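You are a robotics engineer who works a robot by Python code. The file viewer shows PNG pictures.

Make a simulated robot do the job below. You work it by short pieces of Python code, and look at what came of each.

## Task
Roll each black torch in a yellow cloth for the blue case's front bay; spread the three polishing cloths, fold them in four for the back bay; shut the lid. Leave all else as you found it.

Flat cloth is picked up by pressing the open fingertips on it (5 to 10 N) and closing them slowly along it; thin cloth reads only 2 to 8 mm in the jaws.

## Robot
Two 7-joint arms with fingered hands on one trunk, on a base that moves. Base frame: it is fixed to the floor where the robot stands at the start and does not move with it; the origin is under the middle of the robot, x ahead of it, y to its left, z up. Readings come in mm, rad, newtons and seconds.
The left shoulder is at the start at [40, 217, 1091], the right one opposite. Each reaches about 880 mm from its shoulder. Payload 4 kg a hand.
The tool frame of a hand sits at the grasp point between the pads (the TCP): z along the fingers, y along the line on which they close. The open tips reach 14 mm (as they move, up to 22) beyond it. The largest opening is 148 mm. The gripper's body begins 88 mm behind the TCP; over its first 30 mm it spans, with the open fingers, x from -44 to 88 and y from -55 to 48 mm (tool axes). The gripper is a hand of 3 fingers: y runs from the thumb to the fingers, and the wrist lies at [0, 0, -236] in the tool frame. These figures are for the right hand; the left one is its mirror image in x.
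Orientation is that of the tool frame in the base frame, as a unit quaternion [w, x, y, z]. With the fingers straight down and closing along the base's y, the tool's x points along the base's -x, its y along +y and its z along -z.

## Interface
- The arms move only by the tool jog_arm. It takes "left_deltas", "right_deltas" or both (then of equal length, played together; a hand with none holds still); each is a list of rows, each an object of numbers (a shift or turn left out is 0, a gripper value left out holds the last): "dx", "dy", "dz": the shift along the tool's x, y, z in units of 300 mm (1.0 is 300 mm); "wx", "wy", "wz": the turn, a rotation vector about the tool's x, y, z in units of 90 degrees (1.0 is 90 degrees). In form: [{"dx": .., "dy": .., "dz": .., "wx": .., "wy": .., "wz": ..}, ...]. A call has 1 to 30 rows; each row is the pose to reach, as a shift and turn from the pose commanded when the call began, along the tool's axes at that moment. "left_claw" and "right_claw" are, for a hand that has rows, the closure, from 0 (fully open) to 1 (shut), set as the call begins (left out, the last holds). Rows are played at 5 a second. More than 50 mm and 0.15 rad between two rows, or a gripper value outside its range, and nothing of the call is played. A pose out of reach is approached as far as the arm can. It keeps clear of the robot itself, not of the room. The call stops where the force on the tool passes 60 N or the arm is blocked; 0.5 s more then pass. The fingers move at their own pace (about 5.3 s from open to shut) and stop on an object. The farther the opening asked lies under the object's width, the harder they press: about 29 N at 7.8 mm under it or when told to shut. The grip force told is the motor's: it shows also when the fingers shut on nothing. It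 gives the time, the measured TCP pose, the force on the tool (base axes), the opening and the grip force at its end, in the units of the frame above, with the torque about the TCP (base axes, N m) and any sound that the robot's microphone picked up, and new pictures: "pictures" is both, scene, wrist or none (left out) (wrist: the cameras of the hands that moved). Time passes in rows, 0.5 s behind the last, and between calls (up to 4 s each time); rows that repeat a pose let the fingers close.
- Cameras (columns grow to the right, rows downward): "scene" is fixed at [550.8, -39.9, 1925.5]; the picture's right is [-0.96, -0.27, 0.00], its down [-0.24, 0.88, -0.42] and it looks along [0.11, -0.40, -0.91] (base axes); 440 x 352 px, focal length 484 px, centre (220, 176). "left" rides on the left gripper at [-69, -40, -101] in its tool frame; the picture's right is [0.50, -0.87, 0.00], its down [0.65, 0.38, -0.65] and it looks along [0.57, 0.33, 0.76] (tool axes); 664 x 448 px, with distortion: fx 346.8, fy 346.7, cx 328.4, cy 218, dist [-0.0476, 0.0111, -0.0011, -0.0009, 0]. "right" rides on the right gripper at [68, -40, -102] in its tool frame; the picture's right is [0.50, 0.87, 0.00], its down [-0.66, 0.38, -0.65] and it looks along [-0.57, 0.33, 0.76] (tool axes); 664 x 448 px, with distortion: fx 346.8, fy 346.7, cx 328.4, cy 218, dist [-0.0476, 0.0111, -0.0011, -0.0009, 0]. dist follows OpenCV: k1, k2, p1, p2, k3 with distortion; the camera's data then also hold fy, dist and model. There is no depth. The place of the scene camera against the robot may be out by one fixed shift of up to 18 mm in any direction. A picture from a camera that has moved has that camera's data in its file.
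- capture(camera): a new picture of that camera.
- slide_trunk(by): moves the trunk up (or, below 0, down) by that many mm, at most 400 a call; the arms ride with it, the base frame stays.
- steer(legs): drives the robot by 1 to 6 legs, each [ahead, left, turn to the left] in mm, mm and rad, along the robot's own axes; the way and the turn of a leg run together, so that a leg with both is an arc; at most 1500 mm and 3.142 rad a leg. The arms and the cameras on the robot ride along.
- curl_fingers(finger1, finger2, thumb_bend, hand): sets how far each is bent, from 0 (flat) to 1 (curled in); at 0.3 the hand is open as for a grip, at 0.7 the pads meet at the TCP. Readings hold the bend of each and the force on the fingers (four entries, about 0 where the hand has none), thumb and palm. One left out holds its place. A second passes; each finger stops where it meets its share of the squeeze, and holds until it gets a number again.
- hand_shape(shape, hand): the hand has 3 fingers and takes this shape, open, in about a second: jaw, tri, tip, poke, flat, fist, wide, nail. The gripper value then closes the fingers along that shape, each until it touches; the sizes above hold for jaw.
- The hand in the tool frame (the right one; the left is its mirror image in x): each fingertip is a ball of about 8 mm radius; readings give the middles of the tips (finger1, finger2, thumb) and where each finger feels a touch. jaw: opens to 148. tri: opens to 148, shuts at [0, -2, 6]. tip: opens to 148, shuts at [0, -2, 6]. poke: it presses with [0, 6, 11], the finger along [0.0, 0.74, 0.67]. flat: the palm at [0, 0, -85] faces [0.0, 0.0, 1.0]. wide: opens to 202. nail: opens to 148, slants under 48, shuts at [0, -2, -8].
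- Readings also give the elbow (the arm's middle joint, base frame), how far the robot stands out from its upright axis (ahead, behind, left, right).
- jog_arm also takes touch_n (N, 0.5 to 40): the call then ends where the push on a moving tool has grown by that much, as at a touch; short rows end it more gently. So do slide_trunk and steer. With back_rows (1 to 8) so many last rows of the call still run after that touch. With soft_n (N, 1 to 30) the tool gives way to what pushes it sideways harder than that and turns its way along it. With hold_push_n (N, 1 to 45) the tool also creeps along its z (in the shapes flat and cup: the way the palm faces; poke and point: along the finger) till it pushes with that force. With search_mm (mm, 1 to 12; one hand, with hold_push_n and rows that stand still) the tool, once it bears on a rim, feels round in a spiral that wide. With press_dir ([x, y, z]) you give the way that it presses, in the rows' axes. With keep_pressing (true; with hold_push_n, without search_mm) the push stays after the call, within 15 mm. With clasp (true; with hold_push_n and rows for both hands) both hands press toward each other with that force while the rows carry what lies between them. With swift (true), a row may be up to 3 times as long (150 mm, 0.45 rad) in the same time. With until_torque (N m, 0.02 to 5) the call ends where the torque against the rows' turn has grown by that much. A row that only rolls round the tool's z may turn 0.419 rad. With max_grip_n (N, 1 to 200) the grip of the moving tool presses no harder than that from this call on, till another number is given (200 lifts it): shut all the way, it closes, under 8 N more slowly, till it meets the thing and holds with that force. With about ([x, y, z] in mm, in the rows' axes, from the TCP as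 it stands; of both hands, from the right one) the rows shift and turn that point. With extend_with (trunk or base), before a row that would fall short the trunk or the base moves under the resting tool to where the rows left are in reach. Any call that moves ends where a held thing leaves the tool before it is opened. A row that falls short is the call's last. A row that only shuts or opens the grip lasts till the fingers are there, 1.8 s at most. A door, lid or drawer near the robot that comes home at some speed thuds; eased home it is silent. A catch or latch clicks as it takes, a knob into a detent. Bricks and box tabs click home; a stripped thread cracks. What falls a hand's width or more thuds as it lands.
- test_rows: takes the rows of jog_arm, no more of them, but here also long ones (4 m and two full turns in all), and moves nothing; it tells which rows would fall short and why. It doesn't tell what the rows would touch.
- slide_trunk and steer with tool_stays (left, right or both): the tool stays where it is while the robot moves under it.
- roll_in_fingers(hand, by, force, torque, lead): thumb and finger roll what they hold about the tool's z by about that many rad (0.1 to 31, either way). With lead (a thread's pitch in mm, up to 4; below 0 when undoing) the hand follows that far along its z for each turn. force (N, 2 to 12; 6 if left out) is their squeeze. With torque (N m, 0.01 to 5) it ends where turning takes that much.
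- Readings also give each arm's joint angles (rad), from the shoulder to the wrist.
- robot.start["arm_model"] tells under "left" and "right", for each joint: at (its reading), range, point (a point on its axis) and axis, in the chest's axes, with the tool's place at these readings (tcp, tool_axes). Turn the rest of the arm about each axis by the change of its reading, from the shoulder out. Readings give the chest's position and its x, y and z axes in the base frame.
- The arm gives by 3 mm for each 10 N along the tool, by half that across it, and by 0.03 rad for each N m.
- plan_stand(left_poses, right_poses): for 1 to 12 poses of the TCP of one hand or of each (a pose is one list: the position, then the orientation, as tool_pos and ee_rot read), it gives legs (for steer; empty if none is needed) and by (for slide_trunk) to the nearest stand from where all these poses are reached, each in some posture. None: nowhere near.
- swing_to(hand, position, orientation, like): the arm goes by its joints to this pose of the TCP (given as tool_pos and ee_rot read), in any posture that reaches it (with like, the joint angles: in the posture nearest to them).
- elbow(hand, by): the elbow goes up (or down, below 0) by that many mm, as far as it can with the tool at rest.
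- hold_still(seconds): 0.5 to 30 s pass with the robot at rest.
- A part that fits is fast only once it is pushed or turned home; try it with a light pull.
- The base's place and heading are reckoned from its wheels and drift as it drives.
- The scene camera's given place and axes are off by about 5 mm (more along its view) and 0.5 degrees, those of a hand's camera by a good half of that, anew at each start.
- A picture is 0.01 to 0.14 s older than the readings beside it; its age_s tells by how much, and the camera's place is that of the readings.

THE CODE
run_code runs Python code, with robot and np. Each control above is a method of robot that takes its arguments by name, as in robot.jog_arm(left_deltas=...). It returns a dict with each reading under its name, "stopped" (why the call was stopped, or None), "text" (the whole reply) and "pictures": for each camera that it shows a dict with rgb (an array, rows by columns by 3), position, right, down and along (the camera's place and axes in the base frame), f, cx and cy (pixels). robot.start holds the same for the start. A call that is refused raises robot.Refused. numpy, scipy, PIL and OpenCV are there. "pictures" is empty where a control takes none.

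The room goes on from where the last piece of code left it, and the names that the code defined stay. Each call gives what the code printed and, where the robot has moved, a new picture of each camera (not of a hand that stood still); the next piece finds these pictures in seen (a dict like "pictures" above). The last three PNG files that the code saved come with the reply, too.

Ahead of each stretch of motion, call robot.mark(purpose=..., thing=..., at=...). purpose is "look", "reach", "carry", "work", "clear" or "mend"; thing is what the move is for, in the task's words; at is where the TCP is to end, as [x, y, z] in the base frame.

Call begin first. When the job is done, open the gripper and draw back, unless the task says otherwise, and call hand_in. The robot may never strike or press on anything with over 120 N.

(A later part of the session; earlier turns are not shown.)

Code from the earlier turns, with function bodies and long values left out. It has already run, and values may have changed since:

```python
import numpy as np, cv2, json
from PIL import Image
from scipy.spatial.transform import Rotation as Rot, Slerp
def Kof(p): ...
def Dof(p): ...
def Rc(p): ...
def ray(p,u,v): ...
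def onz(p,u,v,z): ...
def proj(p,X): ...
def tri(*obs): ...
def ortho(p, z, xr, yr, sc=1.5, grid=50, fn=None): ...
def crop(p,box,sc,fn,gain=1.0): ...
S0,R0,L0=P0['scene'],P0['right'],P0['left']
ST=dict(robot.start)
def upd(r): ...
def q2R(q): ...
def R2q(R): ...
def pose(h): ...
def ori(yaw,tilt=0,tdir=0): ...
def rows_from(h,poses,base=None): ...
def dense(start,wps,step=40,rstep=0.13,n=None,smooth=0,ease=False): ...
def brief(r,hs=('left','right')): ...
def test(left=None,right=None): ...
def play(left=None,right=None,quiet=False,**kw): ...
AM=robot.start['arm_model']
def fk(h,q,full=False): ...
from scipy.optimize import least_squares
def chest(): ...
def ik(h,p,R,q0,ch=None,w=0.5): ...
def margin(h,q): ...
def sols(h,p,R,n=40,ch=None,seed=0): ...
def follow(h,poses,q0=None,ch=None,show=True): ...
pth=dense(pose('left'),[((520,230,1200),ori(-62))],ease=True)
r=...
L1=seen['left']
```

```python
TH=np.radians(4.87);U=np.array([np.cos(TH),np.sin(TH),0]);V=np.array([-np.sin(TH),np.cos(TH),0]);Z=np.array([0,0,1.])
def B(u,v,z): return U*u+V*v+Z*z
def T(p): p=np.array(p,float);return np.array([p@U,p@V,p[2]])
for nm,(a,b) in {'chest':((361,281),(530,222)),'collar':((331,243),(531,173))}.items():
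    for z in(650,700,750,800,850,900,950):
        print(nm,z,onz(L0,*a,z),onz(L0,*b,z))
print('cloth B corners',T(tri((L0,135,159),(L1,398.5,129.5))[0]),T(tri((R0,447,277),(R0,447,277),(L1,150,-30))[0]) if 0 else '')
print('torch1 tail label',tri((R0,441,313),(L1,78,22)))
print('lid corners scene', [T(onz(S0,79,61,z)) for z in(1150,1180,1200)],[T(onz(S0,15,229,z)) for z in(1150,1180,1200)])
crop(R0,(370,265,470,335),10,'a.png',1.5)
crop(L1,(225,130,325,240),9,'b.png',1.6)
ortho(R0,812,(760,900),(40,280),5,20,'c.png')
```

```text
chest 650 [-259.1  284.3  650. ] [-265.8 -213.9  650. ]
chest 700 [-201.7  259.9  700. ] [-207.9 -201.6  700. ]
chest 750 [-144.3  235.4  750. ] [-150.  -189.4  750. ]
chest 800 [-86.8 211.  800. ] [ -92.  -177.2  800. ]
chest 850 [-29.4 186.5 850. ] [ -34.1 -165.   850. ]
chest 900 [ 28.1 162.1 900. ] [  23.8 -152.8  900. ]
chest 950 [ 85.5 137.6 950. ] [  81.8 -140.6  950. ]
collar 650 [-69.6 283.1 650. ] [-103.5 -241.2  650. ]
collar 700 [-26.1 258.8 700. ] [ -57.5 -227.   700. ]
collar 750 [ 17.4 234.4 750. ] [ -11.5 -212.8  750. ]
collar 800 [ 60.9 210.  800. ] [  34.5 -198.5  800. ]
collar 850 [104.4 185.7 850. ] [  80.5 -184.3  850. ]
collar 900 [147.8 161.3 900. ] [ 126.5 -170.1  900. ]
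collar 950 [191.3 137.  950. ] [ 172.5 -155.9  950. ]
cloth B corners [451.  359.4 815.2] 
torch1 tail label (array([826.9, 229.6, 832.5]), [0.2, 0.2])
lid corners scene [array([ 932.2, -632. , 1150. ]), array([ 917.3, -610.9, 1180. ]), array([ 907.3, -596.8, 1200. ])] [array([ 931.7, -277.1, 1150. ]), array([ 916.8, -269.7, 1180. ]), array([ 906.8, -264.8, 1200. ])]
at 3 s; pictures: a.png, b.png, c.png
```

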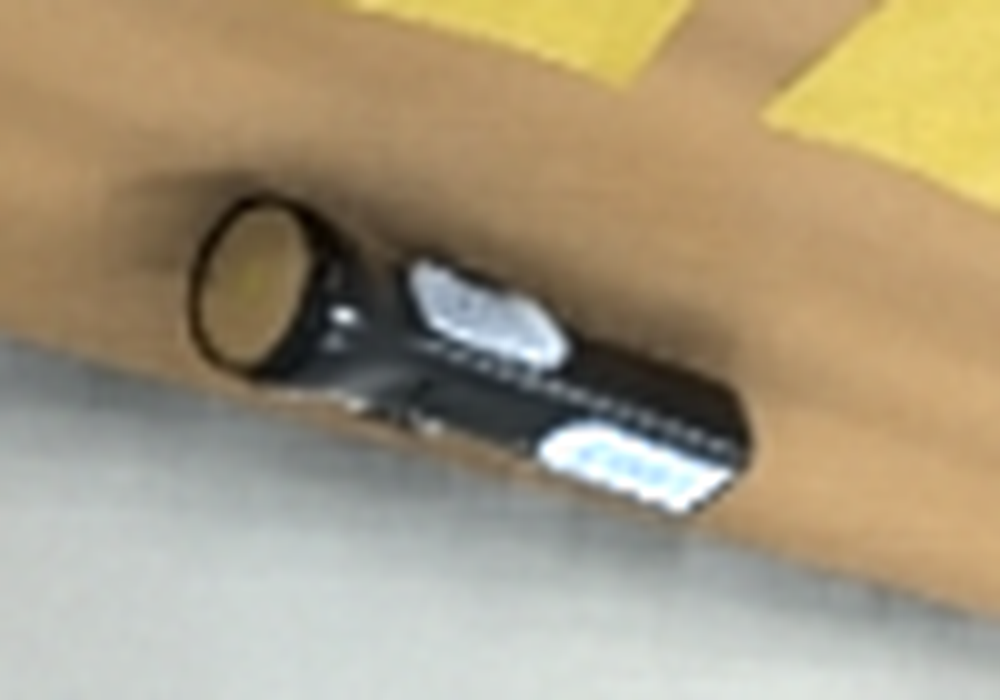

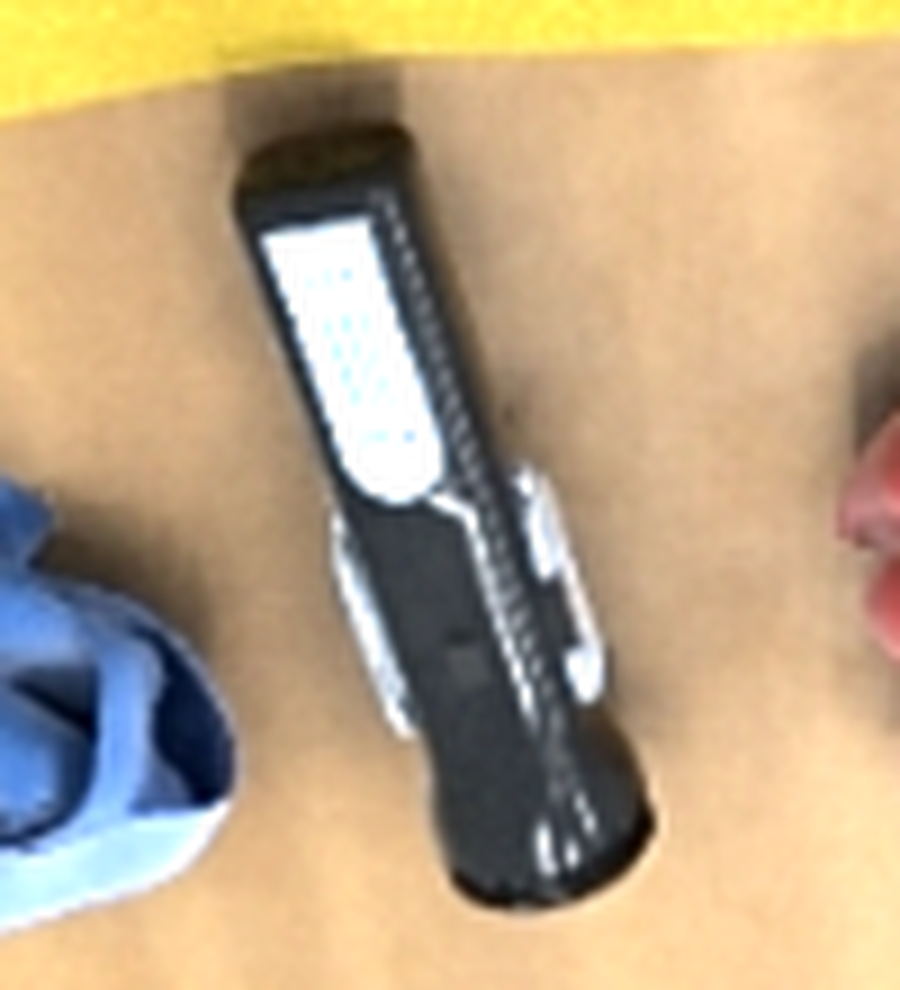

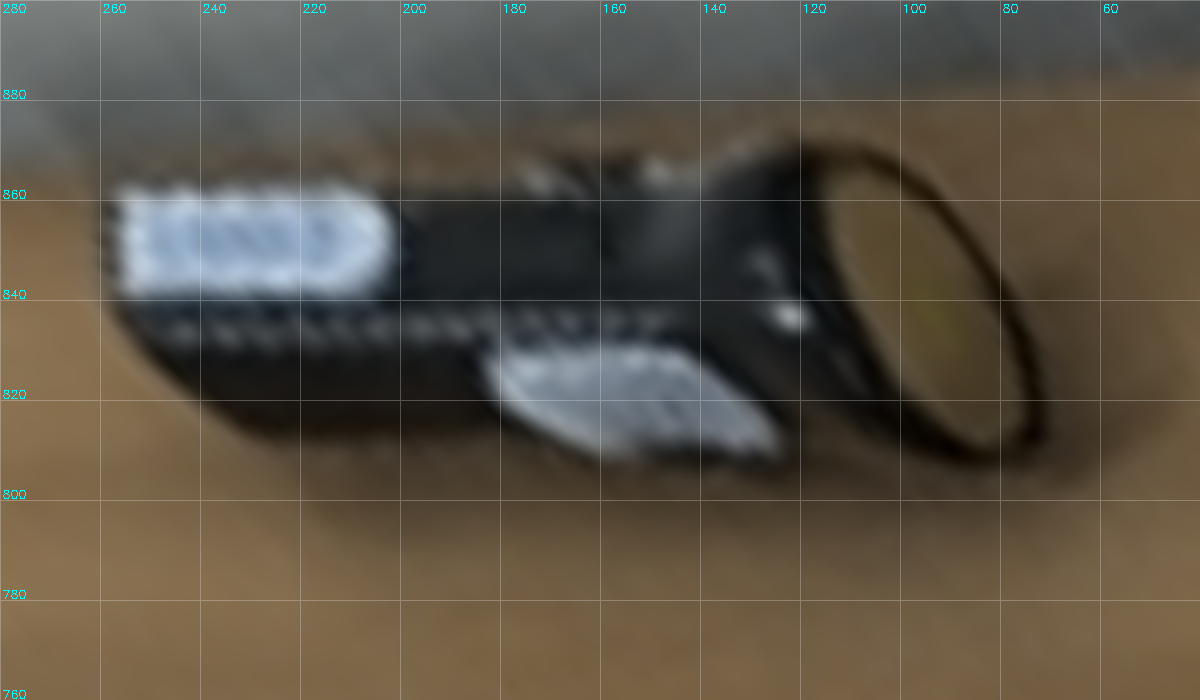

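```python
def TO(yaw,tilt=0,tdir=0): return Rot.from_euler('z',TH)*ori(yaw,tilt,tdir)
def chest_at(u,v,z=1090,hd=None):
    hd=TH if hd is None else hd
    C=Rot.from_euler('z',hd).as_matrix();return B(u,v,z)+C@np.array([4,-2,0]),C
def ride(h,ch):
    c,C=chest();p,R=pose(h);c2,C2=ch;M=C2@C.T
    return c2+M@(p-c),Rot.from_matrix(M)*R
t1h=T(onz(R0,395.5,293.5,820));t1t=T(onz(R0,440.5,313,833))
t2t=T(onz(L1,261,146.5,815));t2h=T(onz(L1,286,223,820))
print(t1h,t1t,t2t,t2h)
ch=chest_at(190,170)
for h,wps in(('left',[(B(665,455,950),TO(90)),(B(665,455,815),TO(90))]),('right',[(B(810,90,950),TO(90,12)),(B(840,90,815),TO(90,12))])):
    st=ride(h,ch);print(h,T(st[0]))
    pp=dense(st,wps);q=None
    follow(h,pp,ch=ch)
```

```text
[835.5  18.8 820. ] [843.1 156.7 833. ] [665.6 364.  815. ] [656.5 523.1 820. ]
left [ 709.3  399.6 1201.7]
[670.0, 461.0, 1189.0] [2.43, 0.43, -2.15, 1.09, -1.65, 2.27, -2.82] 0.0 0.0 [420.0, 553.0, 1340.0]
[668.0, 463.0, 1177.0] [2.42, 0.46, -2.13, 1.15, -1.66, 2.23, -2.64] 0.0 0.0 [419.0, 564.0, 1334.0]
[666.0, 466.0, 1165.0] [2.4, 0.49, -2.11, 1.21, -1.66, 2.2, -2.46] 0.0 0.0 [418.0, 575.0, 1328.0]
[663.0, 468.0, 1153.0] [2.39, 0.52, -2.09, 1.26, -1.66, 2.17, -2.28] 0.0 0.0 [417.0, 584.0, 1321.0]
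[661.0, 471.0, 1141.0] [2.37, 0.55, -2.07, 1.31, -1.67, 2.14, -2.11] 0.0 0.0 [416.0, 593.0, 1315.0]
[659.0, 473.0, 1128.0] [2.36, 0.58, -2.06, 1.36, -1.67, 2.11, -1.94] 0.0 0.0 [416.0, 602.0, 1308.0]
[656.0, 476.0, 1116.0] [2.34, 0.6, -2.04, 1.4, -1.68, 2.09, -1.78] 0.0 0.0 [415.0, 610.0, 1301.0]
[654.0, 478.0, 1104.0] [2.32, 0.63, -2.03, 1.44, -1.69, 2.06, -1.61] 0.0 0.0 [415.0, 617.0, 1294.0]
[651.0, 481.0, 1092.0] [2.3, 0.65, -2.02, 1.48, -1.7, 2.04, -1.45] 0.0 0.0 [414.0, 624.0, 1286.0]
[649.0, 483.0, 1079.0] [2.28, 0.68, -2.01, 1.52, -1.71, 2.02, -1.29] 0.0 0.0 [414.0, 631.0, 1279.0]
[647.0, 486.0, 1067.0] [2.26, 0.7, -2.0, 1.56, -1.72, 1.99, -1.14] 0.0 0.0 [414.0, 638.0, 1271.0]
[644.0, 488.0, 1055.0] [2.24, 0.72, -2.0, 1.59, -1.73, 1.97, -0.98] 0.0 0.0 [413.0, 644.0, 1264.0]
[642.0, 491.0, 1043.0] [2.22, 0.74, -1.99, 1.62, -1.74, 1.95, -0.83] 0.0 0.0 [413.0, 650.0, 1256.0]
[640.0, 493.0, 1031.0] [2.2, 0.76, -1.98, 1.65, -1.75, 1.93, -0.67] 0.0 0.0 [412.0, 655.0, 1248.0]
[637.0, 496.0, 1018.0] [2.18, 0.78, -1.97, 1.68, -1.77, 1.92, -0.52] 0.0 0.0 [411.0, 660.0, 1241.0]
[635.0, 498.0, 1006.0] [2.15, 0.8, -1.97, 1.71, -1.78, 1.9, -0.37] 0.0 0.0 [411.0, 665.0, 1233.0]
[632.0, 501.0, 994.0] [2.13, 0.81, -1.96, 1.73, -1.8, 1.88, -0.23] 0.0 0.0 [410.0, 670.0, 1225.0]
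[630.0, 503.0, 982.0] [2.1, 0.83, -1.96, 1.75, -1.81, 1.86, -0.08] 0.0 0.0 [409.0, 675.0, 1217.0]
[628.0, 506.0, 969.0] [2.08, 0.85, -1.95, 1.77, -1.83, 1.85, 0.07] 0.0 0.0 [408.0, 679.0, 1209.0]
[625.0, 508.0, 957.0] [2.05, 0.86, -1.94, 1.8, -1.85, 1.83, 0.21] 0.0 0.0 [407.0, 683.0, 1200.0]
[624.0, 510.0, 934.0] [2.0, 0.88, -1.94, 1.82, -1.87, 1.79, 0.32] 0.0 0.0 [409.0, 687.0, 1187.0]
[624.0, 510.0, 894.0] [1.92, 0.89, -1.95, 1.84, -1.91, 1.7, 0.38] 0.0 0.0 [413.0, 690.0, 1166.0]
[624.0, 510.0, 855.0] [1.83, 0.89, -1.96, 1.85, -1.94, 1.62, 0.43] 0.0 0.0 [418.0, 691.0, 1145.0]
[624.0, 510.0, 815.0] [1.75, 0.89, -1.97, 1.84, -1.98, 1.54, 0.48] 0.0 0.0 [423.0, 690.0, 1124.0]
right [ 572.  -187.  1232.5]
[603.0, -114.0, 1210.0] [-0.41, 2.37, 0.91, 1.5, -1.76, 2.39, 1.11] 0.0 0.0 [381.0, -252.0, 1340.0]
[620.0, -90.0, 1187.0] [-0.5, 2.38, 0.99, 1.54, -1.73, 2.29, 1.13] 0.0 0.0 [402.0, -246.0, 1332.0]
[637.0, -66.0, 1164.0] [-0.59, 2.4, 1.05, 1.58, -1.71, 2.2, 1.13] 0.0 0.0 [423.0, -238.0, 1324.0]
[654.0, -43.0, 1142.0] [-0.67, 2.43, 1.09, 1.6, -1.7, 2.1, 1.12] 0.0 0.0 [443.0, -227.0, 1316.0]
[671.0, -19.0, 1119.0] [-0.74, 2.47, 1.13, 1.61, -1.7, 2.02, 1.09] 0.0 0.0 [463.0, -213.0, 1308.0]
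[689.0, 5.0, 1097.0] [-0.81, 2.52, 1.15, 1.6, -1.71, 1.94, 1.05] 0.0 0.0 [483.0, -198.0, 1298.0]
[706.0, 29.0, 1074.0] [-0.88, 2.56, 1.17, 1.59, -1.72, 1.87, 1.0] 0.0 0.0 [501.0, -181.0, 1288.0]
[723.0, 52.0, 1051.0] [-1.15, 2.57, 1.53, 1.57, -2.08, 2.11, 0.84] 2.4 0.006 [542.0, -175.0, 1223.0]
[740.0, 76.0, 1029.0] [-1.15, 2.57, 1.45, 1.61, -1.99, 1.92, 0.84] 15.6 0.041 [542.0, -175.0, 1221.0]
[757.0, 100.0, 1006.0] [-1.15, 2.57, 1.38, 1.64, -1.92, 1.74, 0.81] 30.0 0.078 [543.0, -175.0, 1218.0]
[774.0, 124.0, 983.0] [-1.15, 2.57, 1.31, 1.66, -1.87, 1.57, 0.77] 46.0 0.117 [544.0, -176.0, 1217.0]
[791.0, 147.0, 961.0] [-1.15, 2.57, 1.24, 1.68, -1.83, 1.41, 0.72] 63.7 0.156 [544.0, -176.0, 1215.0]
[804.0, 159.0, 930.0] [-1.15, 2.57, 1.16, 1.7, -1.8, 1.27, 0.72] 77.1 0.179 [545.0, -177.0, 1212.0]
[812.0, 160.0, 891.0] [-1.15, 2.57, 1.06, 1.72, -1.77, 1.14, 0.77] 88.0 0.192 [545.0, -178.0, 1210.0]
[821.0, 160.0, 853.0] [-1.15, 2.57, 0.97, 1.74, -1.76, 1.01, 0.83] 102.3 0.206 [546.0, -179.0, 1207.0]
[829.0, 161.0, 815.0] [-1.15, 2.57, 0.89, 1.75, -1.75, 0.89, 0.87] 119.8 0.22 [546.0, -180.0, 1205.0]
at 3 s; pictures: none, as the robot has not moved
```

```python
print('skirting',T(onz(S0,300,271,0)),T(onz(S0,438,297,0)), 'table right corner',T(onz(S0,299.5,190.5,797)))
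ch=chest_at(190,170)
q0=np.array(ST['right_joint angles'])
def swingsim(h,q0,q1,ch,n=10,show=True):
    c,C=ch;P0_=C@fk(h,q0)[0]+c;P1_=C@fk(h,q1)[0]+c;d=(P1_-P0_)/np.linalg.norm(P1_-P0_);mx=0;zmin=1e9
    for t in np.linspace(0,1,n+1):
        P,A,pts,axs=fk(h,q0+(q1-q0)*t,True);P=C@P+c
        s=np.clip((P-P0_)@d,0,np.linalg.norm(P1_-P0_));dev=np.linalg.norm(P-P0_-s*d);mx=max(mx,dev);zmin=min(zmin,P[2])
        if show: print(round(t,1),'tcp',T(P),'z',np.round(C@A[:,2],2).tolist(),'elb',T(C@pts[3]+c),'wr',T(C@pts[5]+c),round(dev))
    return mx,zmin
for tgt,R in((B(780,60,1000),TO(90,12)),(B(650,-100,1000),TO(90,0))):
    S=sols('right',tgt,R,120,ch=ch)
    S=[s for s in S if s[0][1]<1.5]
    S.sort(key=lambda s:np.abs(s[0]-q0).sum())
    for q,el in S[:10]: print(np.round(q,2).tolist(),T(el),round(margin('right',q).min(),2),np.round(swingsim('right',q0,q,ch,show=False)))
    swingsim('right',q0,S[0][0],ch)
```

```text
skirting [ 315.2 -603.1    0. ] [-229.9 -600.6    0. ] table right corner [ 435.8 -594.   797. ]
[1.66, 0.37, -1.26, 1.41, -2.56, 2.29, 0.17] [ 578.3 -152.7 1133.2] 0.3 [314. 909.]
[1.6, 0.35, -1.14, 1.41, -2.74, 2.44, 0.05] [ 582.  -145.9 1114.6] 0.12 [320. 904.]
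[1.58, 0.34, -1.12, 1.41, -2.79, 2.47, 0.02] [ 582.8 -144.  1110.3] 0.07 [322. 903.]
[1.58, 0.34, -1.12, 1.41, -2.79, 2.47, 0.02] [ 582.8 -143.9 1110.1] 0.07 [322. 903.]
[1.69, 0.38, -1.3, 1.41, -2.49, 2.24, 0.21] [ 576.6 -154.9 1140.7] 0.37 [312. 911.]
[1.81, 0.4, -1.51, 1.41, -2.22, 2.01, 0.35] [ 568.2 -160.2 1175.2] 0.64 [304. 917.]
[2.14, 0.32, -2.11, 1.41, -1.56, 1.46, 0.5] [ 536.5 -136.5 1271. ] 0.45 [285. 925.]
[2.28, 0.21, -2.41, 1.42, -1.2, 1.22, 0.45] [ 517.9 -101.6 1311.3] 0.16 [275. 925.]
[2.34, 0.13, -2.56, 1.42, -0.99, 1.12, 0.38] [ 507.8  -76.6 1328.4] 0.0 [265. 927.]
[2.34, 0.13, -2.57, 1.41, -0.99, 1.11, 0.38] [ 507.7  -76.4 1328.5] 0.0 [265. 927.]
0.0 tcp [ 567.4 -185.4 1235. ] z [0.01, 0.0, -1.0] elb [ 332.7 -283.9 1351.1] wr [ 565.2 -185.5 1470.7] 0
0.1 tcp [ 540.1 -282.7 1216. ] z [0.09, 0.09, -0.99] elb [ 278.  -337.3 1309.4] wr [ 517.1 -302.3 1449.7] 103
0.2 tcp [ 517.8 -353.2 1164.7] z [0.14, 0.2, -0.97] elb [ 243.6 -377.8 1247.9] wr [ 481.3 -396.5 1393.5] 189
0.3 tcp [ 514.8 -388.3 1092.7] z [0.15, 0.31, -0.94] elb [ 235.8 -403.2 1176.4] wr [ 472.7 -457.8 1314. ] 253
0.4 tcp [ 537.  -385.  1017.3] z [0.13, 0.41, -0.9] elb [ 256.3 -412.  1106.4] wr [ 497.7 -479.5 1229.6] 297
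0.5 tcp [ 581.  -346.1  955.5] z [0.08, 0.49, -0.87] elb [ 301.9 -403.7 1049.6] wr [ 552.3 -459.1 1160.3] 314
0.6 tcp [ 636.1 -279.3  918.4] z [0.01, 0.51, -0.86] elb [ 365.1 -378.8 1015. ] wr [ 622.7 -399.2 1120.9] 294
0.7 tcp [ 690.2 -195.1  909.2] z [-0.04, 0.47, -0.88] elb [ 435.2 -338.7 1007.9] wr [ 690.3 -306.3 1117. ] 242
0.8 tcp [ 734.  -104.6  924.1] z [-0.04, 0.36, -0.93] elb [ 500.7 -285.7 1028.7] wr [ 737.  -190.7 1143.5] 169
0.9 tcp [763.6 -17.5 956.4] z [0.04, 0.2, -0.98] elb [ 551.  -222.6 1073.2] wr [ 751.2  -64.6 1187.1] 85
1.0 tcp [ 780.   60. 1000.] z [0.21, 0.02, -0.98] elb [ 578.3 -152.7 1133.2] wr [ 731.    60.  1230.6] 0
[1.69, 0.85, -1.27, 1.82, -2.37, 2.51, 0.02] [ 488.5 -303.2 1132.4] 0.36 [239. 969.]
[1.76, 0.87, -1.37, 1.82, -2.26, 2.39, 0.1] [ 483.3 -305.7 1146.6] 0.47 [239. 969.]
[1.64, 0.84, -1.19, 1.82, -2.48, 2.61, -0.05] [ 492.8 -300.4 1121. ] 0.25 [241. 968.]
[1.61, 0.83, -1.14, 1.82, -2.55, 2.68, -0.11] [ 495.3 -298.5 1114.5] 0.18 [243. 967.]
[1.58, 0.83, -1.11, 1.82, -2.62, 2.74, -0.16] [ 497.2 -296.9 1109.5] 0.12 [244. 967.]
[1.56, 0.82, -1.07, 1.82, -2.7, 2.82, -0.22] [ 499.3 -295.  1104.2] 0.04 [246. 966.]
[1.55, 0.81, -1.05, 1.82, -2.74, 2.86, -0.26] [ 500.2 -294.1 1101.8] 0.0 [247. 966.]
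[2.46, 0.68, -2.45, 1.82, -1.39, 1.49, 0.3] [ 433.9 -262.3 1306.4] 0.12 [227. 957.]
[2.46, 0.68, -2.45, 1.82, -1.39, 1.48, 0.3] [ 433.6 -261.4 1307.6] 0.11 [227. 956.]
[2.5, 0.64, -2.54, 1.82, -1.31, 1.41, 0.29] [ 430.4 -250.1 1321.1] 0.03 [226. 955.]
0.0 tcp [ 567.4 -185.4 1235. ] z [0.01, 0.0, -1.0] elb [ 332.7 -283.9 1351.1] wr [ 565.2 -185.5 1470.7] 0
0.1 tcp [ 532.6 -262.9 1221.3] z [0.05, 0.05, -1.0] elb [ 278.9 -326.3 1323.2] wr [ 518.8 -273.8 1456.4] 86
0.2 tcp [ 502.1 -319.6 1185. ] z [0.08, 0.13, -0.99] elb [ 239.8 -361.4 1279. ] wr [ 481.6 -347.9 1418.1] 157
0.3 tcp [ 485.5 -351.4 1133.3] z [0.08, 0.22, -0.97] elb [ 220.4 -387.9 1224.7] wr [ 463.  -401.  1362.6] 211
0.4 tcp [ 487.5 -357.3 1076.7] z [0.06, 0.31, -0.95] elb [ 222.9 -405.  1168.2] wr [ 467.8 -428.2 1300.7] 239
0.5 tcp [ 506.7 -339.3 1026.3] z [0.02, 0.37, -0.93] elb [ 246.5 -411.9 1117.7] wr [ 494.9 -427.  1244.8] 239
0.6 tcp [ 537.6 -302.2  989.9] z [-0.03, 0.4, -0.91] elb [ 287.6 -408.5 1080.5] wr [ 537.3 -397.8 1205.3] 213
0.7 tcp [ 572.6 -252.5  970.9] z [-0.08, 0.38, -0.92] elb [ 340.  -395.1 1062.1] wr [ 584.2 -343.9 1187.9] 167
0.8 tcp [ 605.  -197.8  968.5] z [-0.11, 0.3, -0.95] elb [ 396.2 -372.4 1065.1] wr [ 623.7 -271.1 1191.7] 111
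0.9 tcp [ 631.  -144.9  979.4] z [-0.08, 0.17, -0.98] elb [ 448.1 -341.3 1089.5] wr [ 646.9 -187.  1210.8] 53
1.0 tcp [ 650. -100. 1000.] z [-0.0, 0.0, -1.0] elb [ 488.5 -303.2 1132.4] wr [ 650.  -100.  1235.7] 0
at 3 s; pictures: none, as the robot has not moved
```

```python
def drive_to(u,v,hd=None,**kw):
    hd=TH if hd is None else hd
    x,y,h=ST['robot x, y, heading'];tg=B(u,v,0);d=np.array([tg[0]-x,tg[1]-y]);dt=hd-h;a=h+dt/2
    leg=[float(d[0]*np.cos(a)+d[1]*np.sin(a)),float(-d[0]*np.sin(a)+d[1]*np.cos(a)),float(dt)]
    r=upd(robot.steer(legs=[leg],**kw));brief(r);print('robot',ST['robot x, y, heading'],T([*ST['robot x, y, heading'][:2],0]),ST['chest position']);return r
robot.mark(purpose='reach',thing='black torches',at=B(709,400,1200).tolist())
r=drive_to(190,170)
L2=robot.capture(camera='left');R2=robot.capture(camera='right')
print(L2.keys())
```

```text
t 5.1 stopped None
left pos [ 674.6  459.5 1198.8] z [-0.0, -0.0, -1.0] y [0.84, 0.55, -0.0] F [-0.6, 0.6, -0.1] w 147.9 gf 0.0 ff [0.1, 0.0, 0.0, 0.1, 0.0, 0.0] q [2.45, 0.407, -2.171, 1.047, -1.653, 2.307, -3.002] elb [418.0, 544.0, 1346.0]
right pos [ 587.2 -136.5 1230.9] z [0.0, 0.0, -1.0] y [-0.08, 1.0, 0.0] F [0.4, 0.2, -0.4] w 147.9 gf 0.0 ff [0.0, 0.0, 0.0, 0.0, 0.0, 0.0] q [-0.309, 2.377, 0.817, 1.445, -1.794, 2.505, 1.07] elb [356.0, -256.0, 1350.0]
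robot [171.3, 181.8, 0.083] [186.1 166.6   0. ] [179.5, 184.8, 1090.1]
dict_keys(['stopped', 'text', 'taken', 'pictures'])
at 5 s; pictures: scene, right, left
```

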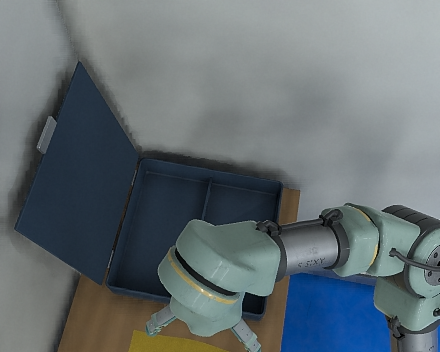

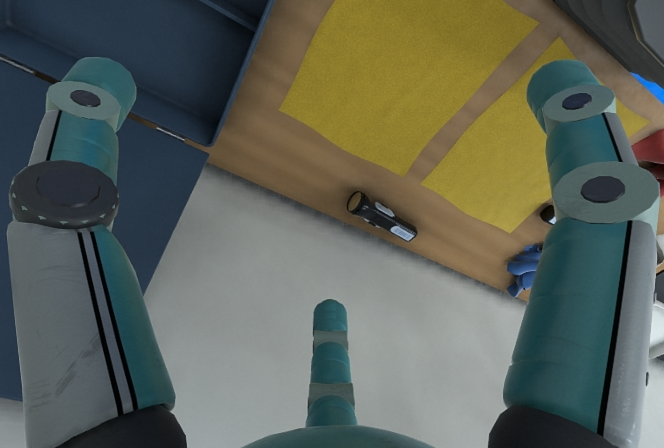

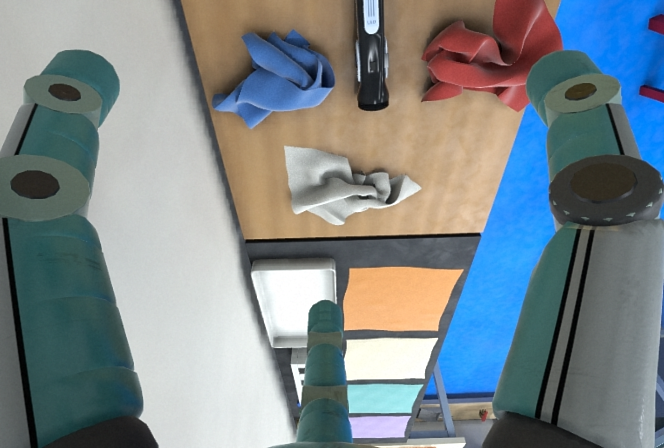

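```python
L2=seen['left'];R2=seen['right']
def orthoT(p,z,ur,vr,sc=2,grid=50,fn=None,gain=1.0):
    H=int((ur[1]-ur[0])*sc);W=int((vr[1]-vr[0])*sc)
    vv,uu=np.mgrid[0:H,0:W];X=np.outer(ur[1]-vv.ravel()/sc,U)+np.outer(vr[1]-uu.ravel()/sc,V)+Z*z
    m=proj(p,X).astype(np.float32)
    im=cv2.remap(p['rgb'],m[:,0].reshape(H,W),m[:,1].reshape(H,W),cv2.INTER_CUBIC)
    im=np.ascontiguousarray(np.clip(im*gain,0,255).astype(np.uint8))
    if grid:
        ov=im.copy()
        for x in range(int(np.ceil(ur[0]/grid))*grid,int(ur[1])+1,grid):
            v=int((ur[1]-x)*sc);cv2.line(ov,(0,v),(W,v),(255,255,255),1)
        for y in range(int(np.ceil(vr[0]/grid))*grid,int(vr[1])+1,grid):
            u=int((vr[1]-y)*sc);cv2.line(ov,(u,0),(u,H),(255,255,255),1)
        im=cv2.addWeighted(ov,.25,im,.75,0)
        for x in range(int(np.ceil(ur[0]/grid))*grid,int(ur[1])+1,grid): cv2.putText(im,str(x),(2,int((ur[1]-x)*sc)-2),0,.4,(0,255,255),1)
        for y in range(int(np.ceil(vr[0]/grid))*grid,int(vr[1])+1,grid): cv2.putText(im,str(y),(int((vr[1]-y)*sc)+2,12),0,.4,(0,255,255),1)
    if fn: Image.fromarray(im).save(fn)
    return im
def triT(*o): X,e=tri(*o);return T(X),e
print('A far right',triT((R0,338,240.5),(R2,279,110)))
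print('A far left',triT((R0,433.5,274),(R2,405.5,175)))
print('B far right',triT((R0,446.5,277),(R2,421,184)))
print('B far left',triT((L1,210.5,146),(R2,510,233.5)))
print('A near left',triT((R0,531,178.5),(R2,540,23),(L0,257,61)))
print('torch1 head',triT((R0,395.5,293.5),(R2,354,201.5)))
print('white corner',triT((L1,229,248.5),(L2,284.5,146)),triT((L1,345,269),(L2,421,187)))
print('table corner',triT((L1,215,310),(L2,245.5,239)),triT((L1,408,296),(L2,480.5,233)))
orthoT(R2,797,(400,950),(-300,500),1.7,50,'a.png')
orthoT(L2,797,(400,950),(350,850),2,50,'b.png')
q0=np.array(ST['right_joint angles']);ch=chest()
for tg,R in (((700,-30,1080),TO(90)),((650,-100,1080),TO(90)),((620,-170,1050),TO(90)),((600,-220,1050),TO(90)),((600,-220,1050),TO(60)),((640,-170,1050),TO(90,15)),((640,-170,1050),TO(90,20,-90))):
    for qs in([1.8,.8,-1.4,1.8,-2.2,2.3,.1],[2.3,.7,-2.2,1.8,-1.5,1.7,.3]):
        q,e,a,el=ik('right',B(*tg),R,qs);print(tg,np.round(q,2).tolist(),round(e,1),np.round(swingsim('right',q0,q,ch,show=False)))
```

```text
A far right (array([ 744. , -180.3,  804.6]), [1.4, 1.4])
A far left (array([736. ,  62.4, 818.7]), [2.7, 2.7])
B far right (array([741.1, 105.9, 809. ]), [1.8, 1.8])
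B far left (array([746.7, 357.2, 807.1]), [1.6, 1.6])
A near left (array([447.6,  80.9, 799.4]), [2.0, 2.2, 1.1])
torch1 head (array([824.9,  11.9, 829. ]), [1.2, 1.2])
white corner (array([788.2, 589.9, 808.3]), [1.6, 1.6]) (array([559.1, 676.3, 810.4]), [0.1, 0.1])
table corner (array([885.7, 787.4, 814.5]), [0.4, 0.4]) (array([419.7, 800.1, 801.4]), [1.2, 1.2])
(700, -30, 1080) [1.97, 0.59, -1.49, 1.47, -2.19, 2.44, 0.01] 0.0 [256. 995.]
(700, -30, 1080) [2.35, 0.5, -2.17, 1.47, -1.47, 1.83, 0.16] 0.0 [247. 989.]
(650, -100, 1080) [2.02, 0.82, -1.5, 1.68, -2.18, 2.48, -0.03] 0.0 [ 238. 1014.]
(650, -100, 1080) [2.47, 0.71, -2.23, 1.68, -1.52, 1.85, 0.14] 0.0 [ 235. 1003.]
(620, -170, 1050) [2.0, 1.02, -1.53, 1.8, -2.21, 2.47, -0.13] 0.0 [ 225. 1008.]
(620, -170, 1050) [2.54, 0.91, -2.33, 1.8, -1.62, 1.86, 0.07] 0.0 [217. 990.]
(600, -220, 1050) [2.07, 1.14, -1.59, 1.8, -2.26, 2.53, -0.29] 0.0 [ 208. 1012.]
(600, -220, 1050) [2.64, 1.01, -2.42, 1.8, -1.7, 1.94, -0.07] 0.0 [203. 989.]
(600, -220, 1050) [2.02, 1.14, -1.52, 1.8, -2.32, 2.58, 0.2] 0.0 [ 208. 1013.]
(600, -220, 1050) [2.65, 1.01, -2.43, 1.8, -1.69, 1.93, 0.45] 0.0 [203. 989.]
(640, -170, 1050) [1.9, 1.1, -1.36, 1.96, -2.26, 2.28, 0.05] 0.0 [ 227. 1014.]
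(640, -170, 1050) [2.59, 1.01, -2.3, 1.96, -1.74, 1.66, 0.28] 0.0 [231. 994.]
(640, -170, 1050) [2.14, 0.84, -1.8, 1.81, -2.41, 2.57, -0.14] 0.0 [241. 973.]
(640, -170, 1050) [2.53, 0.67, -2.42, 1.81, -1.77, 1.9, 0.16] 0.0 [225. 959.]
at 5 s; pictures: a.png, b.png
```

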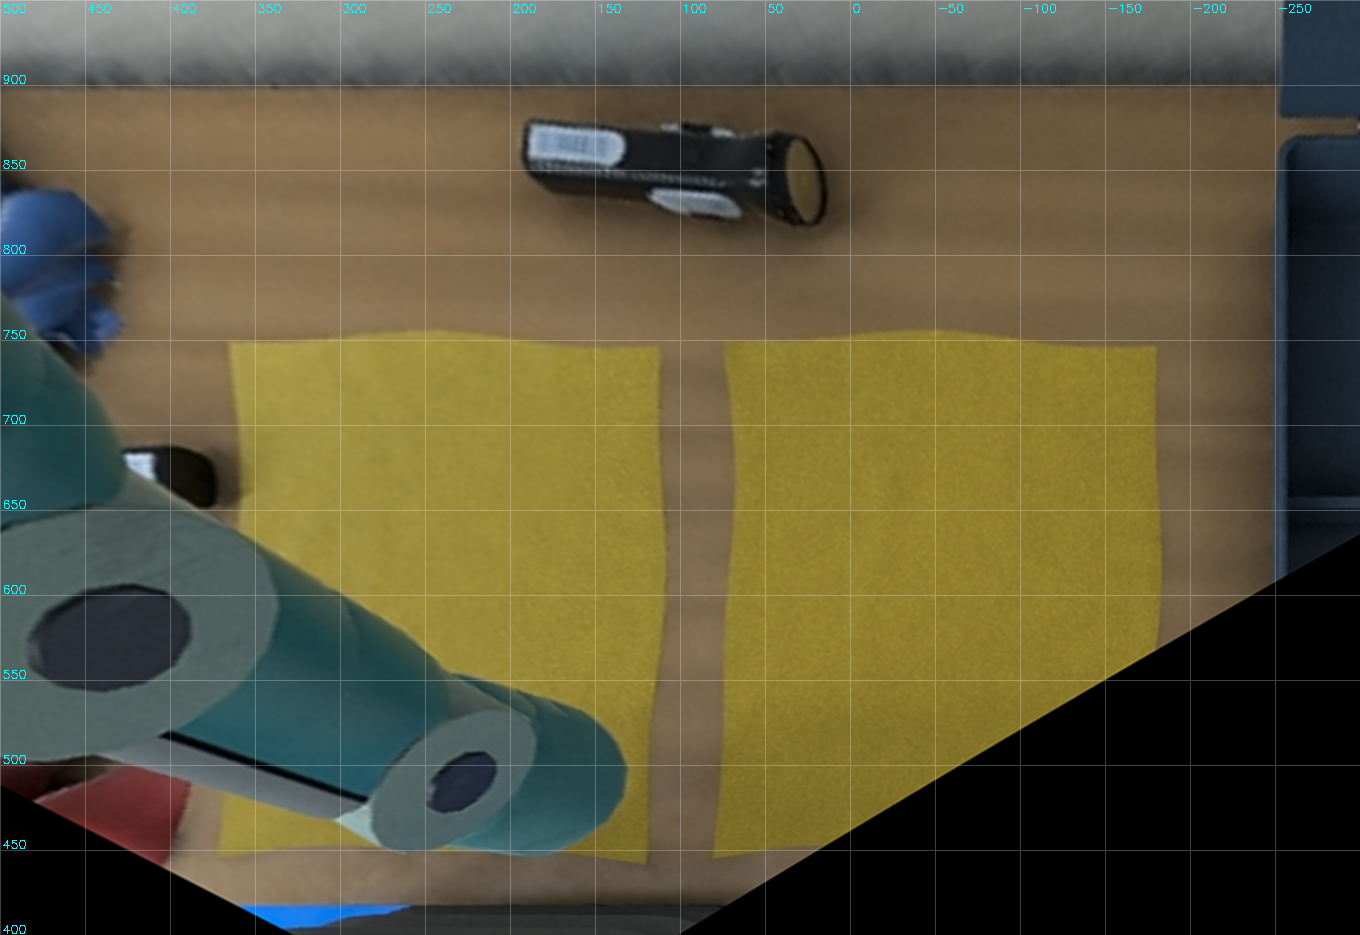

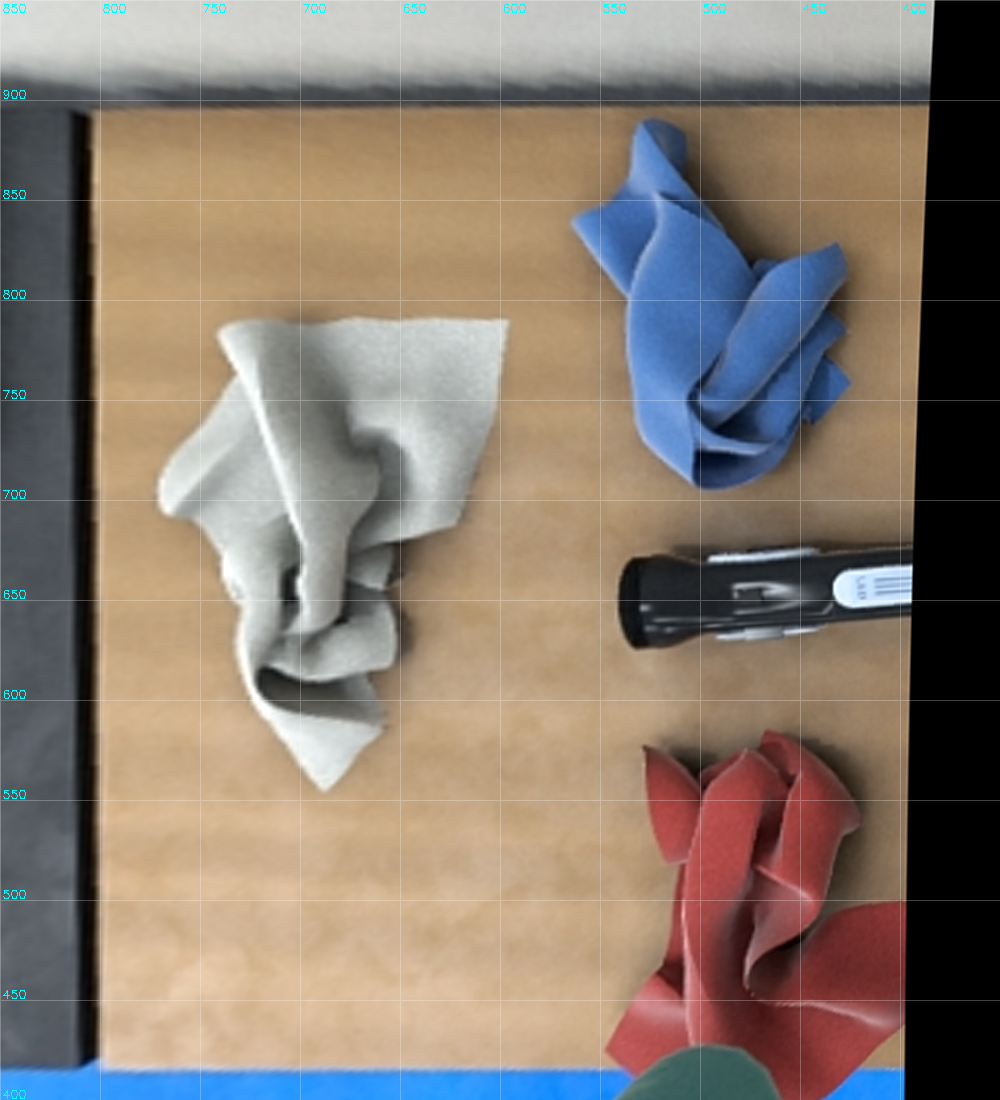

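```python
def swing(h,p,R,like):
    r=upd(robot.swing_to(hand=h,position=[float(x) for x in p],orientation=R2q(R),like=[float(x) for x in like]));brief(r,[h]);return r
tg=B(700,-20,1070);R=TO(90,8)
q,e,a,el=ik('right',tg,R,[2.2,.6,-1.9,1.5,-1.8,2.0,.2]);print(q,e,swingsim('right',q0,q,chest(),show=False))
robot.mark(purpose='reach',thing='far black torch',at=tg.tolist())
try:
    r=swing('right',tg,R,q)
except robot.Refused as ex: print('refused',ex)
```

```text
[ 2.2  0.6 -1.8  1.6 -1.8  1.9  0.4] 0.01335004252560301 (np.float64(245.7296882000985), np.float64(994.4906645446297))
t 11.7 stopped None
right pos [ 698.9   39.6 1069.8] z [0.13, 0.01, -0.99] y [-0.99, -0.09, -0.14] F [0.4, -0.4, -0.7] w 147.9 gf 0.1 ff [0.0, 0.0, 0.0, 0.0, 0.0, 0.0] q [2.18, 0.62, -1.801, 1.651, -1.822, 1.941, 0.356] elb [509.0, -194.0, 1265.0]
at 12 s; pictures: scene, right
```

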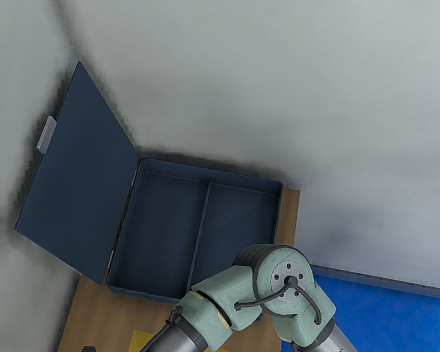

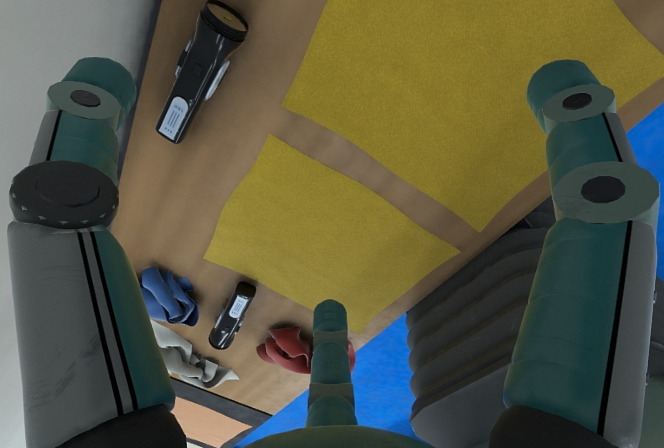

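```python
R3=seen['right']
def claw(w): return float(np.clip(1-w/148,0,1))
def both(lw,rw,**kw):
    a=dense(pose('left'),lw,**kw);b=dense(pose('right'),rw,**kw);n=max(len(a),len(b))
    return dense(pose('left'),lw,n=n,**kw),dense(pose('right'),rw,n=n,**kw)
a,b=both([(B(648,455,920),TO(93))],[(B(806,80,920),TO(86,10))],ease=True)
print(len(a));r=test(a,b)
if r['text'].startswith('every'):
    robot.mark(purpose='reach',thing='black torches',at=B(648,455,920).tolist())
    r=play(a,b,left_claw=claw(108),right_claw=claw(108))
```

```text
24
every row is in reach
left fingertips at the last pose, as now bent (base frame): [[555.0, 573.0, 915.0], [574.0, 433.0, 915.0], [686.0, 520.0, 915.0]]
right fingertips at the last pose, as now bent (base frame): [[759.0, 76.0, 907.0], [758.0, 218.0, 908.0], [879.0, 148.0, 929.0]]
t 17.9 stopped None
left pos [605.6 508.2 920.9] z [0.0, -0.0, -1.0] y [-0.99, -0.14, 0.0] F [-0.7, 0.6, 0.4] w 106.6 gf 0.1 ff [0.0, 0.0, 0.0, 0.0, 0.0, 0.0] q [1.976, 0.934, -1.908, 1.925, -1.909, 1.785, 0.44] elb [396.0, 698.0, 1177.0]
right pos [798.1 147.1 920.7] z [0.18, 0.01, -0.98] y [-0.98, -0.01, -0.18] F [-0.4, -0.7, -0.5] w 104.3 gf 0.0 ff [0.0, 0.0, 0.1, 0.0, 0.1, 0.1] q [1.819, 0.307, -1.805, 1.306, -1.957, 1.656, 0.555] elb [586.0, -82.0, 1172.0]
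  > left joints allow a turn about the tool's z of: [3.491, -2.618]
  > right joints allow a turn about the tool's z of: [2.793, -3.491]
at 18 s; pictures: scene, right, left
```

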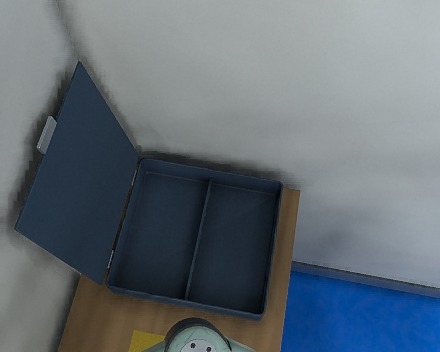

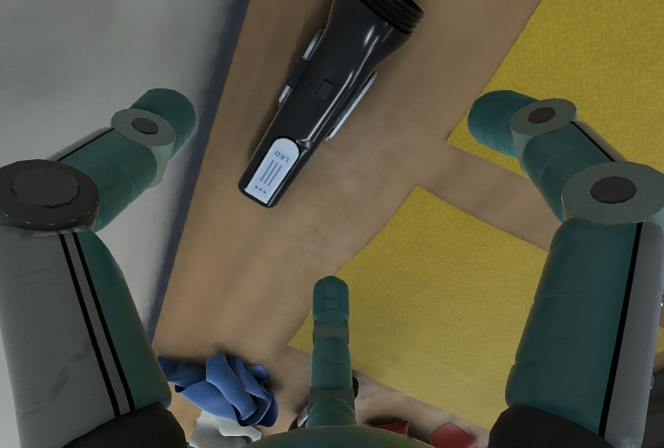

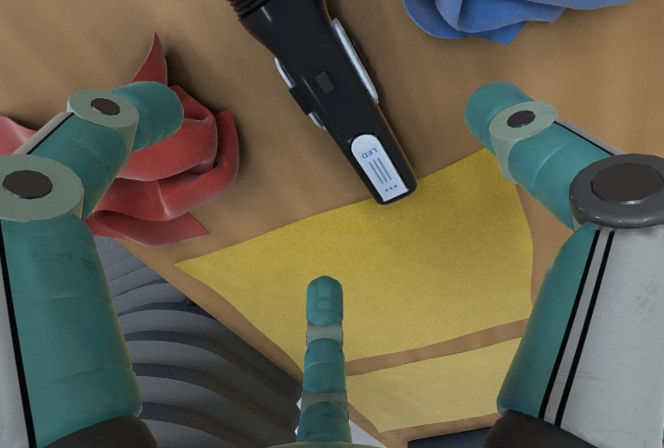

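```python
L4=seen['left'];R4=seen['right']
def yel(p):
    a=p['rgb'].astype(np.float32);return (a[...,1]-a[...,2])/(a.sum(2)+30)*600
def subpix(p,u,v,w=4):
    c=cv2.cornerSubPix(cv2.GaussianBlur(yel(p),(0,0),0.7),np.array([[[u,v]]],np.float32),(w,w),(-1,-1),(3,40,0.001));return c[0,0]
IM=dict(R0=R0,L0=L0,L1=L1,L2=L2,R2=R2,R3=R3,R4=R4,L4=L4)
raw=[('R0','Afr',338,240.5),('R0','Afl',433.5,274),('R0','Bfr',446.5,277),('R0','Anl',531,178.5),('R0','Anr',422,124),('R0','Bnr',548,186),
('L0','Anl',257,61),('L0','Bnr',239,79),('L0','Bnl',135,159),('L1','Bnl',398.5,129.5),('L1','Bfl',210.5,146),
('R2','Afr',279,110),('R2','Afl',405.5,175),('R2','Bfr',421,184),('R2','Bfl',510,233.5),('R2','Anl',540,23),('R2','Bnr',560,37),('R2','Bnl',651,132),
('R3','Afl',281,106),('R3','Bfr',270,134),('R3','Bfl',204,258),('R3','Anl',480,233),('R3','Bnr',461,251),
('R4','Afl',446,141),('R4','Bfr',416,184),('R4','Bfl',288,344),
('L4','Bnl',174,264),('L4','Anl',378,432) ]
raw=raw[:-1]+[('L4','Anr',379,432)]
OB=[];tiles=[]
for im,f,u,v in raw:
    c=subpix(IM[im],u,v);OB.append((im,f,float(c[0]),float(c[1])))
    pad=cv2.copyMakeBorder(IM[im]['rgb'],20,20,20,20,0);x0,y0=int(round(u)),int(round(v))
    t=cv2.resize(pad[y0+8:y0+33,x0+8:x0+33],None,fx=7,fy=7,interpolation=cv2.INTER_CUBIC).copy()
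    cv2.circle(t,(int((c[0]-x0+12.5)*7),int((c[1]-y0+12.5)*7)),3,(255,0,0),-1);cv2.putText(t,im+f,(2,14),0,.5,(255,255,255),1);tiles.append(t)
while len(tiles)%7: tiles.append(np.zeros_like(tiles[0]))
Image.fromarray(np.vstack([np.hstack(tiles[i:i+7]) for i in range(0,len(tiles),7)])).save('a.png')
for im,f,u,v in OB: print(im,f,round(u,1),round(v,1),T(onz(IM[im],u,v,803)))
```

```text
R0 Afr 337.3 240.2 [ 746.4 -182.3  803. ]
R0 Afl 432.1 273.3 [750.8  70.1 803. ]
R0 Bfr 445.4 276.2 [745.9 105.7 803. ]
R0 Anl 530.3 178.2 [447.9  74.1 803. ]
R0 Anr 421.7 123.4 [ 445.  -174.7  803. ]
R0 Bnr 548.0 186.0 [446.3 119.3 803. ]
L0 Anl 256.9 60.4 [449.3  80.2 803. ]
L0 Bnr 238.9 77.8 [446.2 119.1 803. ]
L0 Bnl 134.8 159.6 [449.6 371.3 803. ]
L1 Bnl 398.1 129.4 [449.  365.6 803. ]
L1 Bfl 210.2 145.7 [750.6 358.9 803. ]
R2 Afr 278.5 109.8 [ 743.7 -179.9  803. ]
R2 Afl 402.6 176.4 [746.6  70.9 803. ]
R2 Bfr 419.7 183.5 [743.1 108.4 803. ]
R2 Bfl 509.4 232.9 [746.2 358.6 803. ]
R2 Anl 538.8 21.9 [445.9  76.7 803. ]
R2 Bnr 558.7 35.6 [442.7 115.9 803. ]
R2 Bnl 651.0 132.0 [456.4 386.7 803. ]
R3 Afl 280.7 105.4 [743.4  73.4 803. ]
R3 Bfr 269.4 133.0 [740.4 110.4 803. ]
R3 Bfl 203.1 257.9 [743.4 362.8 803. ]
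R3 Anl 479.4 231.9 [444.5  79.2 803. ]
R3 Bnr 461.0 251.1 [439.9 118.1 803. ]
R4 Afl 445.0 141.6 [743.8  72.8 803. ]
R4 Bfr 415.9 184.2 [741.5 109.7 803. ]
R4 Bfl 286.9 344.3 [744.2 359.8 803. ]
L4 Bnl 173.5 264.1 [439.1 371.2 803. ]
L4 Anr 379.0 432.0 [ 441.3 -162.3  803. ]
at 18 s; pictures: a.png
```

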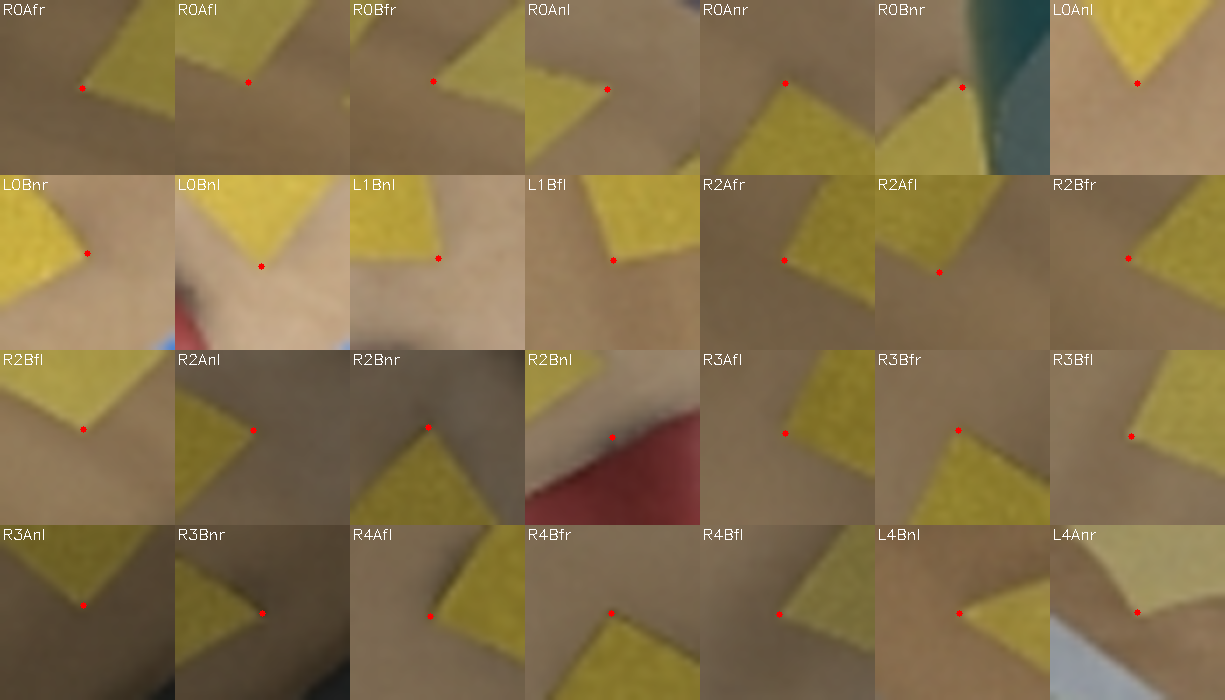

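```python
OB=[o for o in OB if (o[0],o[1]) not in(('R0','Bnr'),('R2','Bnl'))]
OB+=[('L1','w1',229,248.5),('L2','w1',284.5,146),('L1','w2',345,269),('L2','w2',421,187),('L2','r1',421,101),('L4','r1',156,31)]
CAL={'left':np.zeros(6),'right':np.zeros(6)}
def corr(p,c,od=None):
    q=dict(p);R=Rc(p);pos=np.array(p['position'])+R@c[:3];R=R@Rot.from_rotvec(c[3:]).as_matrix()
    if od is not None:
        M=Rot.from_euler('z',od[2]).as_matrix();pos=M@pos+np.array([od[0],od[1],0]);R=M@R
    q['position']=pos;q['right'],q['down'],q['along']=R[:,0],R[:,1],R[:,2];return q
fe=sorted({o[1] for o in OB})
def unpack(x): return {'L':x[0:6],'R':x[6:12]},x[12:15],x[15],x[16:].reshape(-1,3)
def res(x):
    c,od,zt,X=unpack(x);r=[]
    for im,f,u,v in OB:
        p=corr(IM[im],c[im[0]],od if im in('R0','L0','L1') else None);r+=list((proj(p,X[fe.index(f)])[0]-[u,v])/0.7)
    for k in 'LR': r+=list(c[k][:3]/2.5)+list(c[k][3:]/0.005)
    r+=[od[0]/4,od[1]/4,od[2]/.006]
    r+=[(X[i,2]-zt)/0.7 for i,f in enumerate(fe) if f[0] in 'AB']
    return np.array(r)
X0=[onz(IM[[o for o in OB if o[1]==f][0][0]],*[o for o in OB if o[1]==f][0][2:],803) for f in fe]
sol=least_squares(res,np.r_[np.zeros(15),803,np.ravel(X0)],x_scale='jac')
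c,od,zt,X=unpack(sol.x);cov=np.linalg.inv(sol.jac.T@sol.jac)
print('rms',np.sqrt(np.mean(res(sol.x)[:2*len(OB)]**2))*.7,'zt',zt,np.sqrt(cov[15,15]),'od',od[:2],od[2])
for k in 'LR': print(k,c[k][:3],np.round(np.degrees(c[k][3:]),2).tolist())
for f,x in zip(fe,X): print(f,T(x))
CAL={'left':c['L'].copy(),'right':c['R'].copy()}
def cam(h,p=None): return corr(p or seen[h],CAL[h])
orthoT(cam('right',R4),zt+30,(780,900),(-10,190),5,10,'a.png',1.6)
orthoT(cam('left',L4),zt+30,(600,720),(350,550),5,10,'b.png',1.5)
print('t1 switch',triT((cam('right',R4),326,90),(cam('right',R3),202,63)))
print('t2 label tip',triT((cam('left',L4),360,133),(cam('left',L2),371,36)))
print('t1 label tip',triT((cam('right',R4),289,137),(cam('right',R3),181,97)))
```

```text
rms 0.20707766215850346 zt 801.2344082096046 2.0011742040425538 od [-3.1 -0.4] 0.0007657488104105785
L [ 1.2 -0.2  1.7] [-0.1, 0.25, 0.14]
R [-1.2 -0.2 -1.5] [0.15, 0.24, 0.03]
Afl [743.8  72.  801.6]
Afr [ 741.9 -180.   801.2]
Anl [442.4  78.1 801. ]
Anr [ 440.1 -173.1  801.1]
Bfl [743.6 361.8 801.1]
Bfr [741.  109.5 801.1]
Bnl [441.4 368.9 801.4]
Bnr [438.9 117.1 801.3]
r1 [575.5 526.5 803.8]
w1 [783.9 595.6 802.5]
w2 [552.7 683.1 804.8]
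t1 switch (array([830.2,  70.9, 822.8]), [3.1, 3.1])
t2 label tip (array([656.8, 429.8, 834.2]), [0.8, 0.8])
t1 label tip (array([836.3, 106.6, 835.5]), [0.5, 0.5])
at 18 s; pictures: a.png, b.png
```

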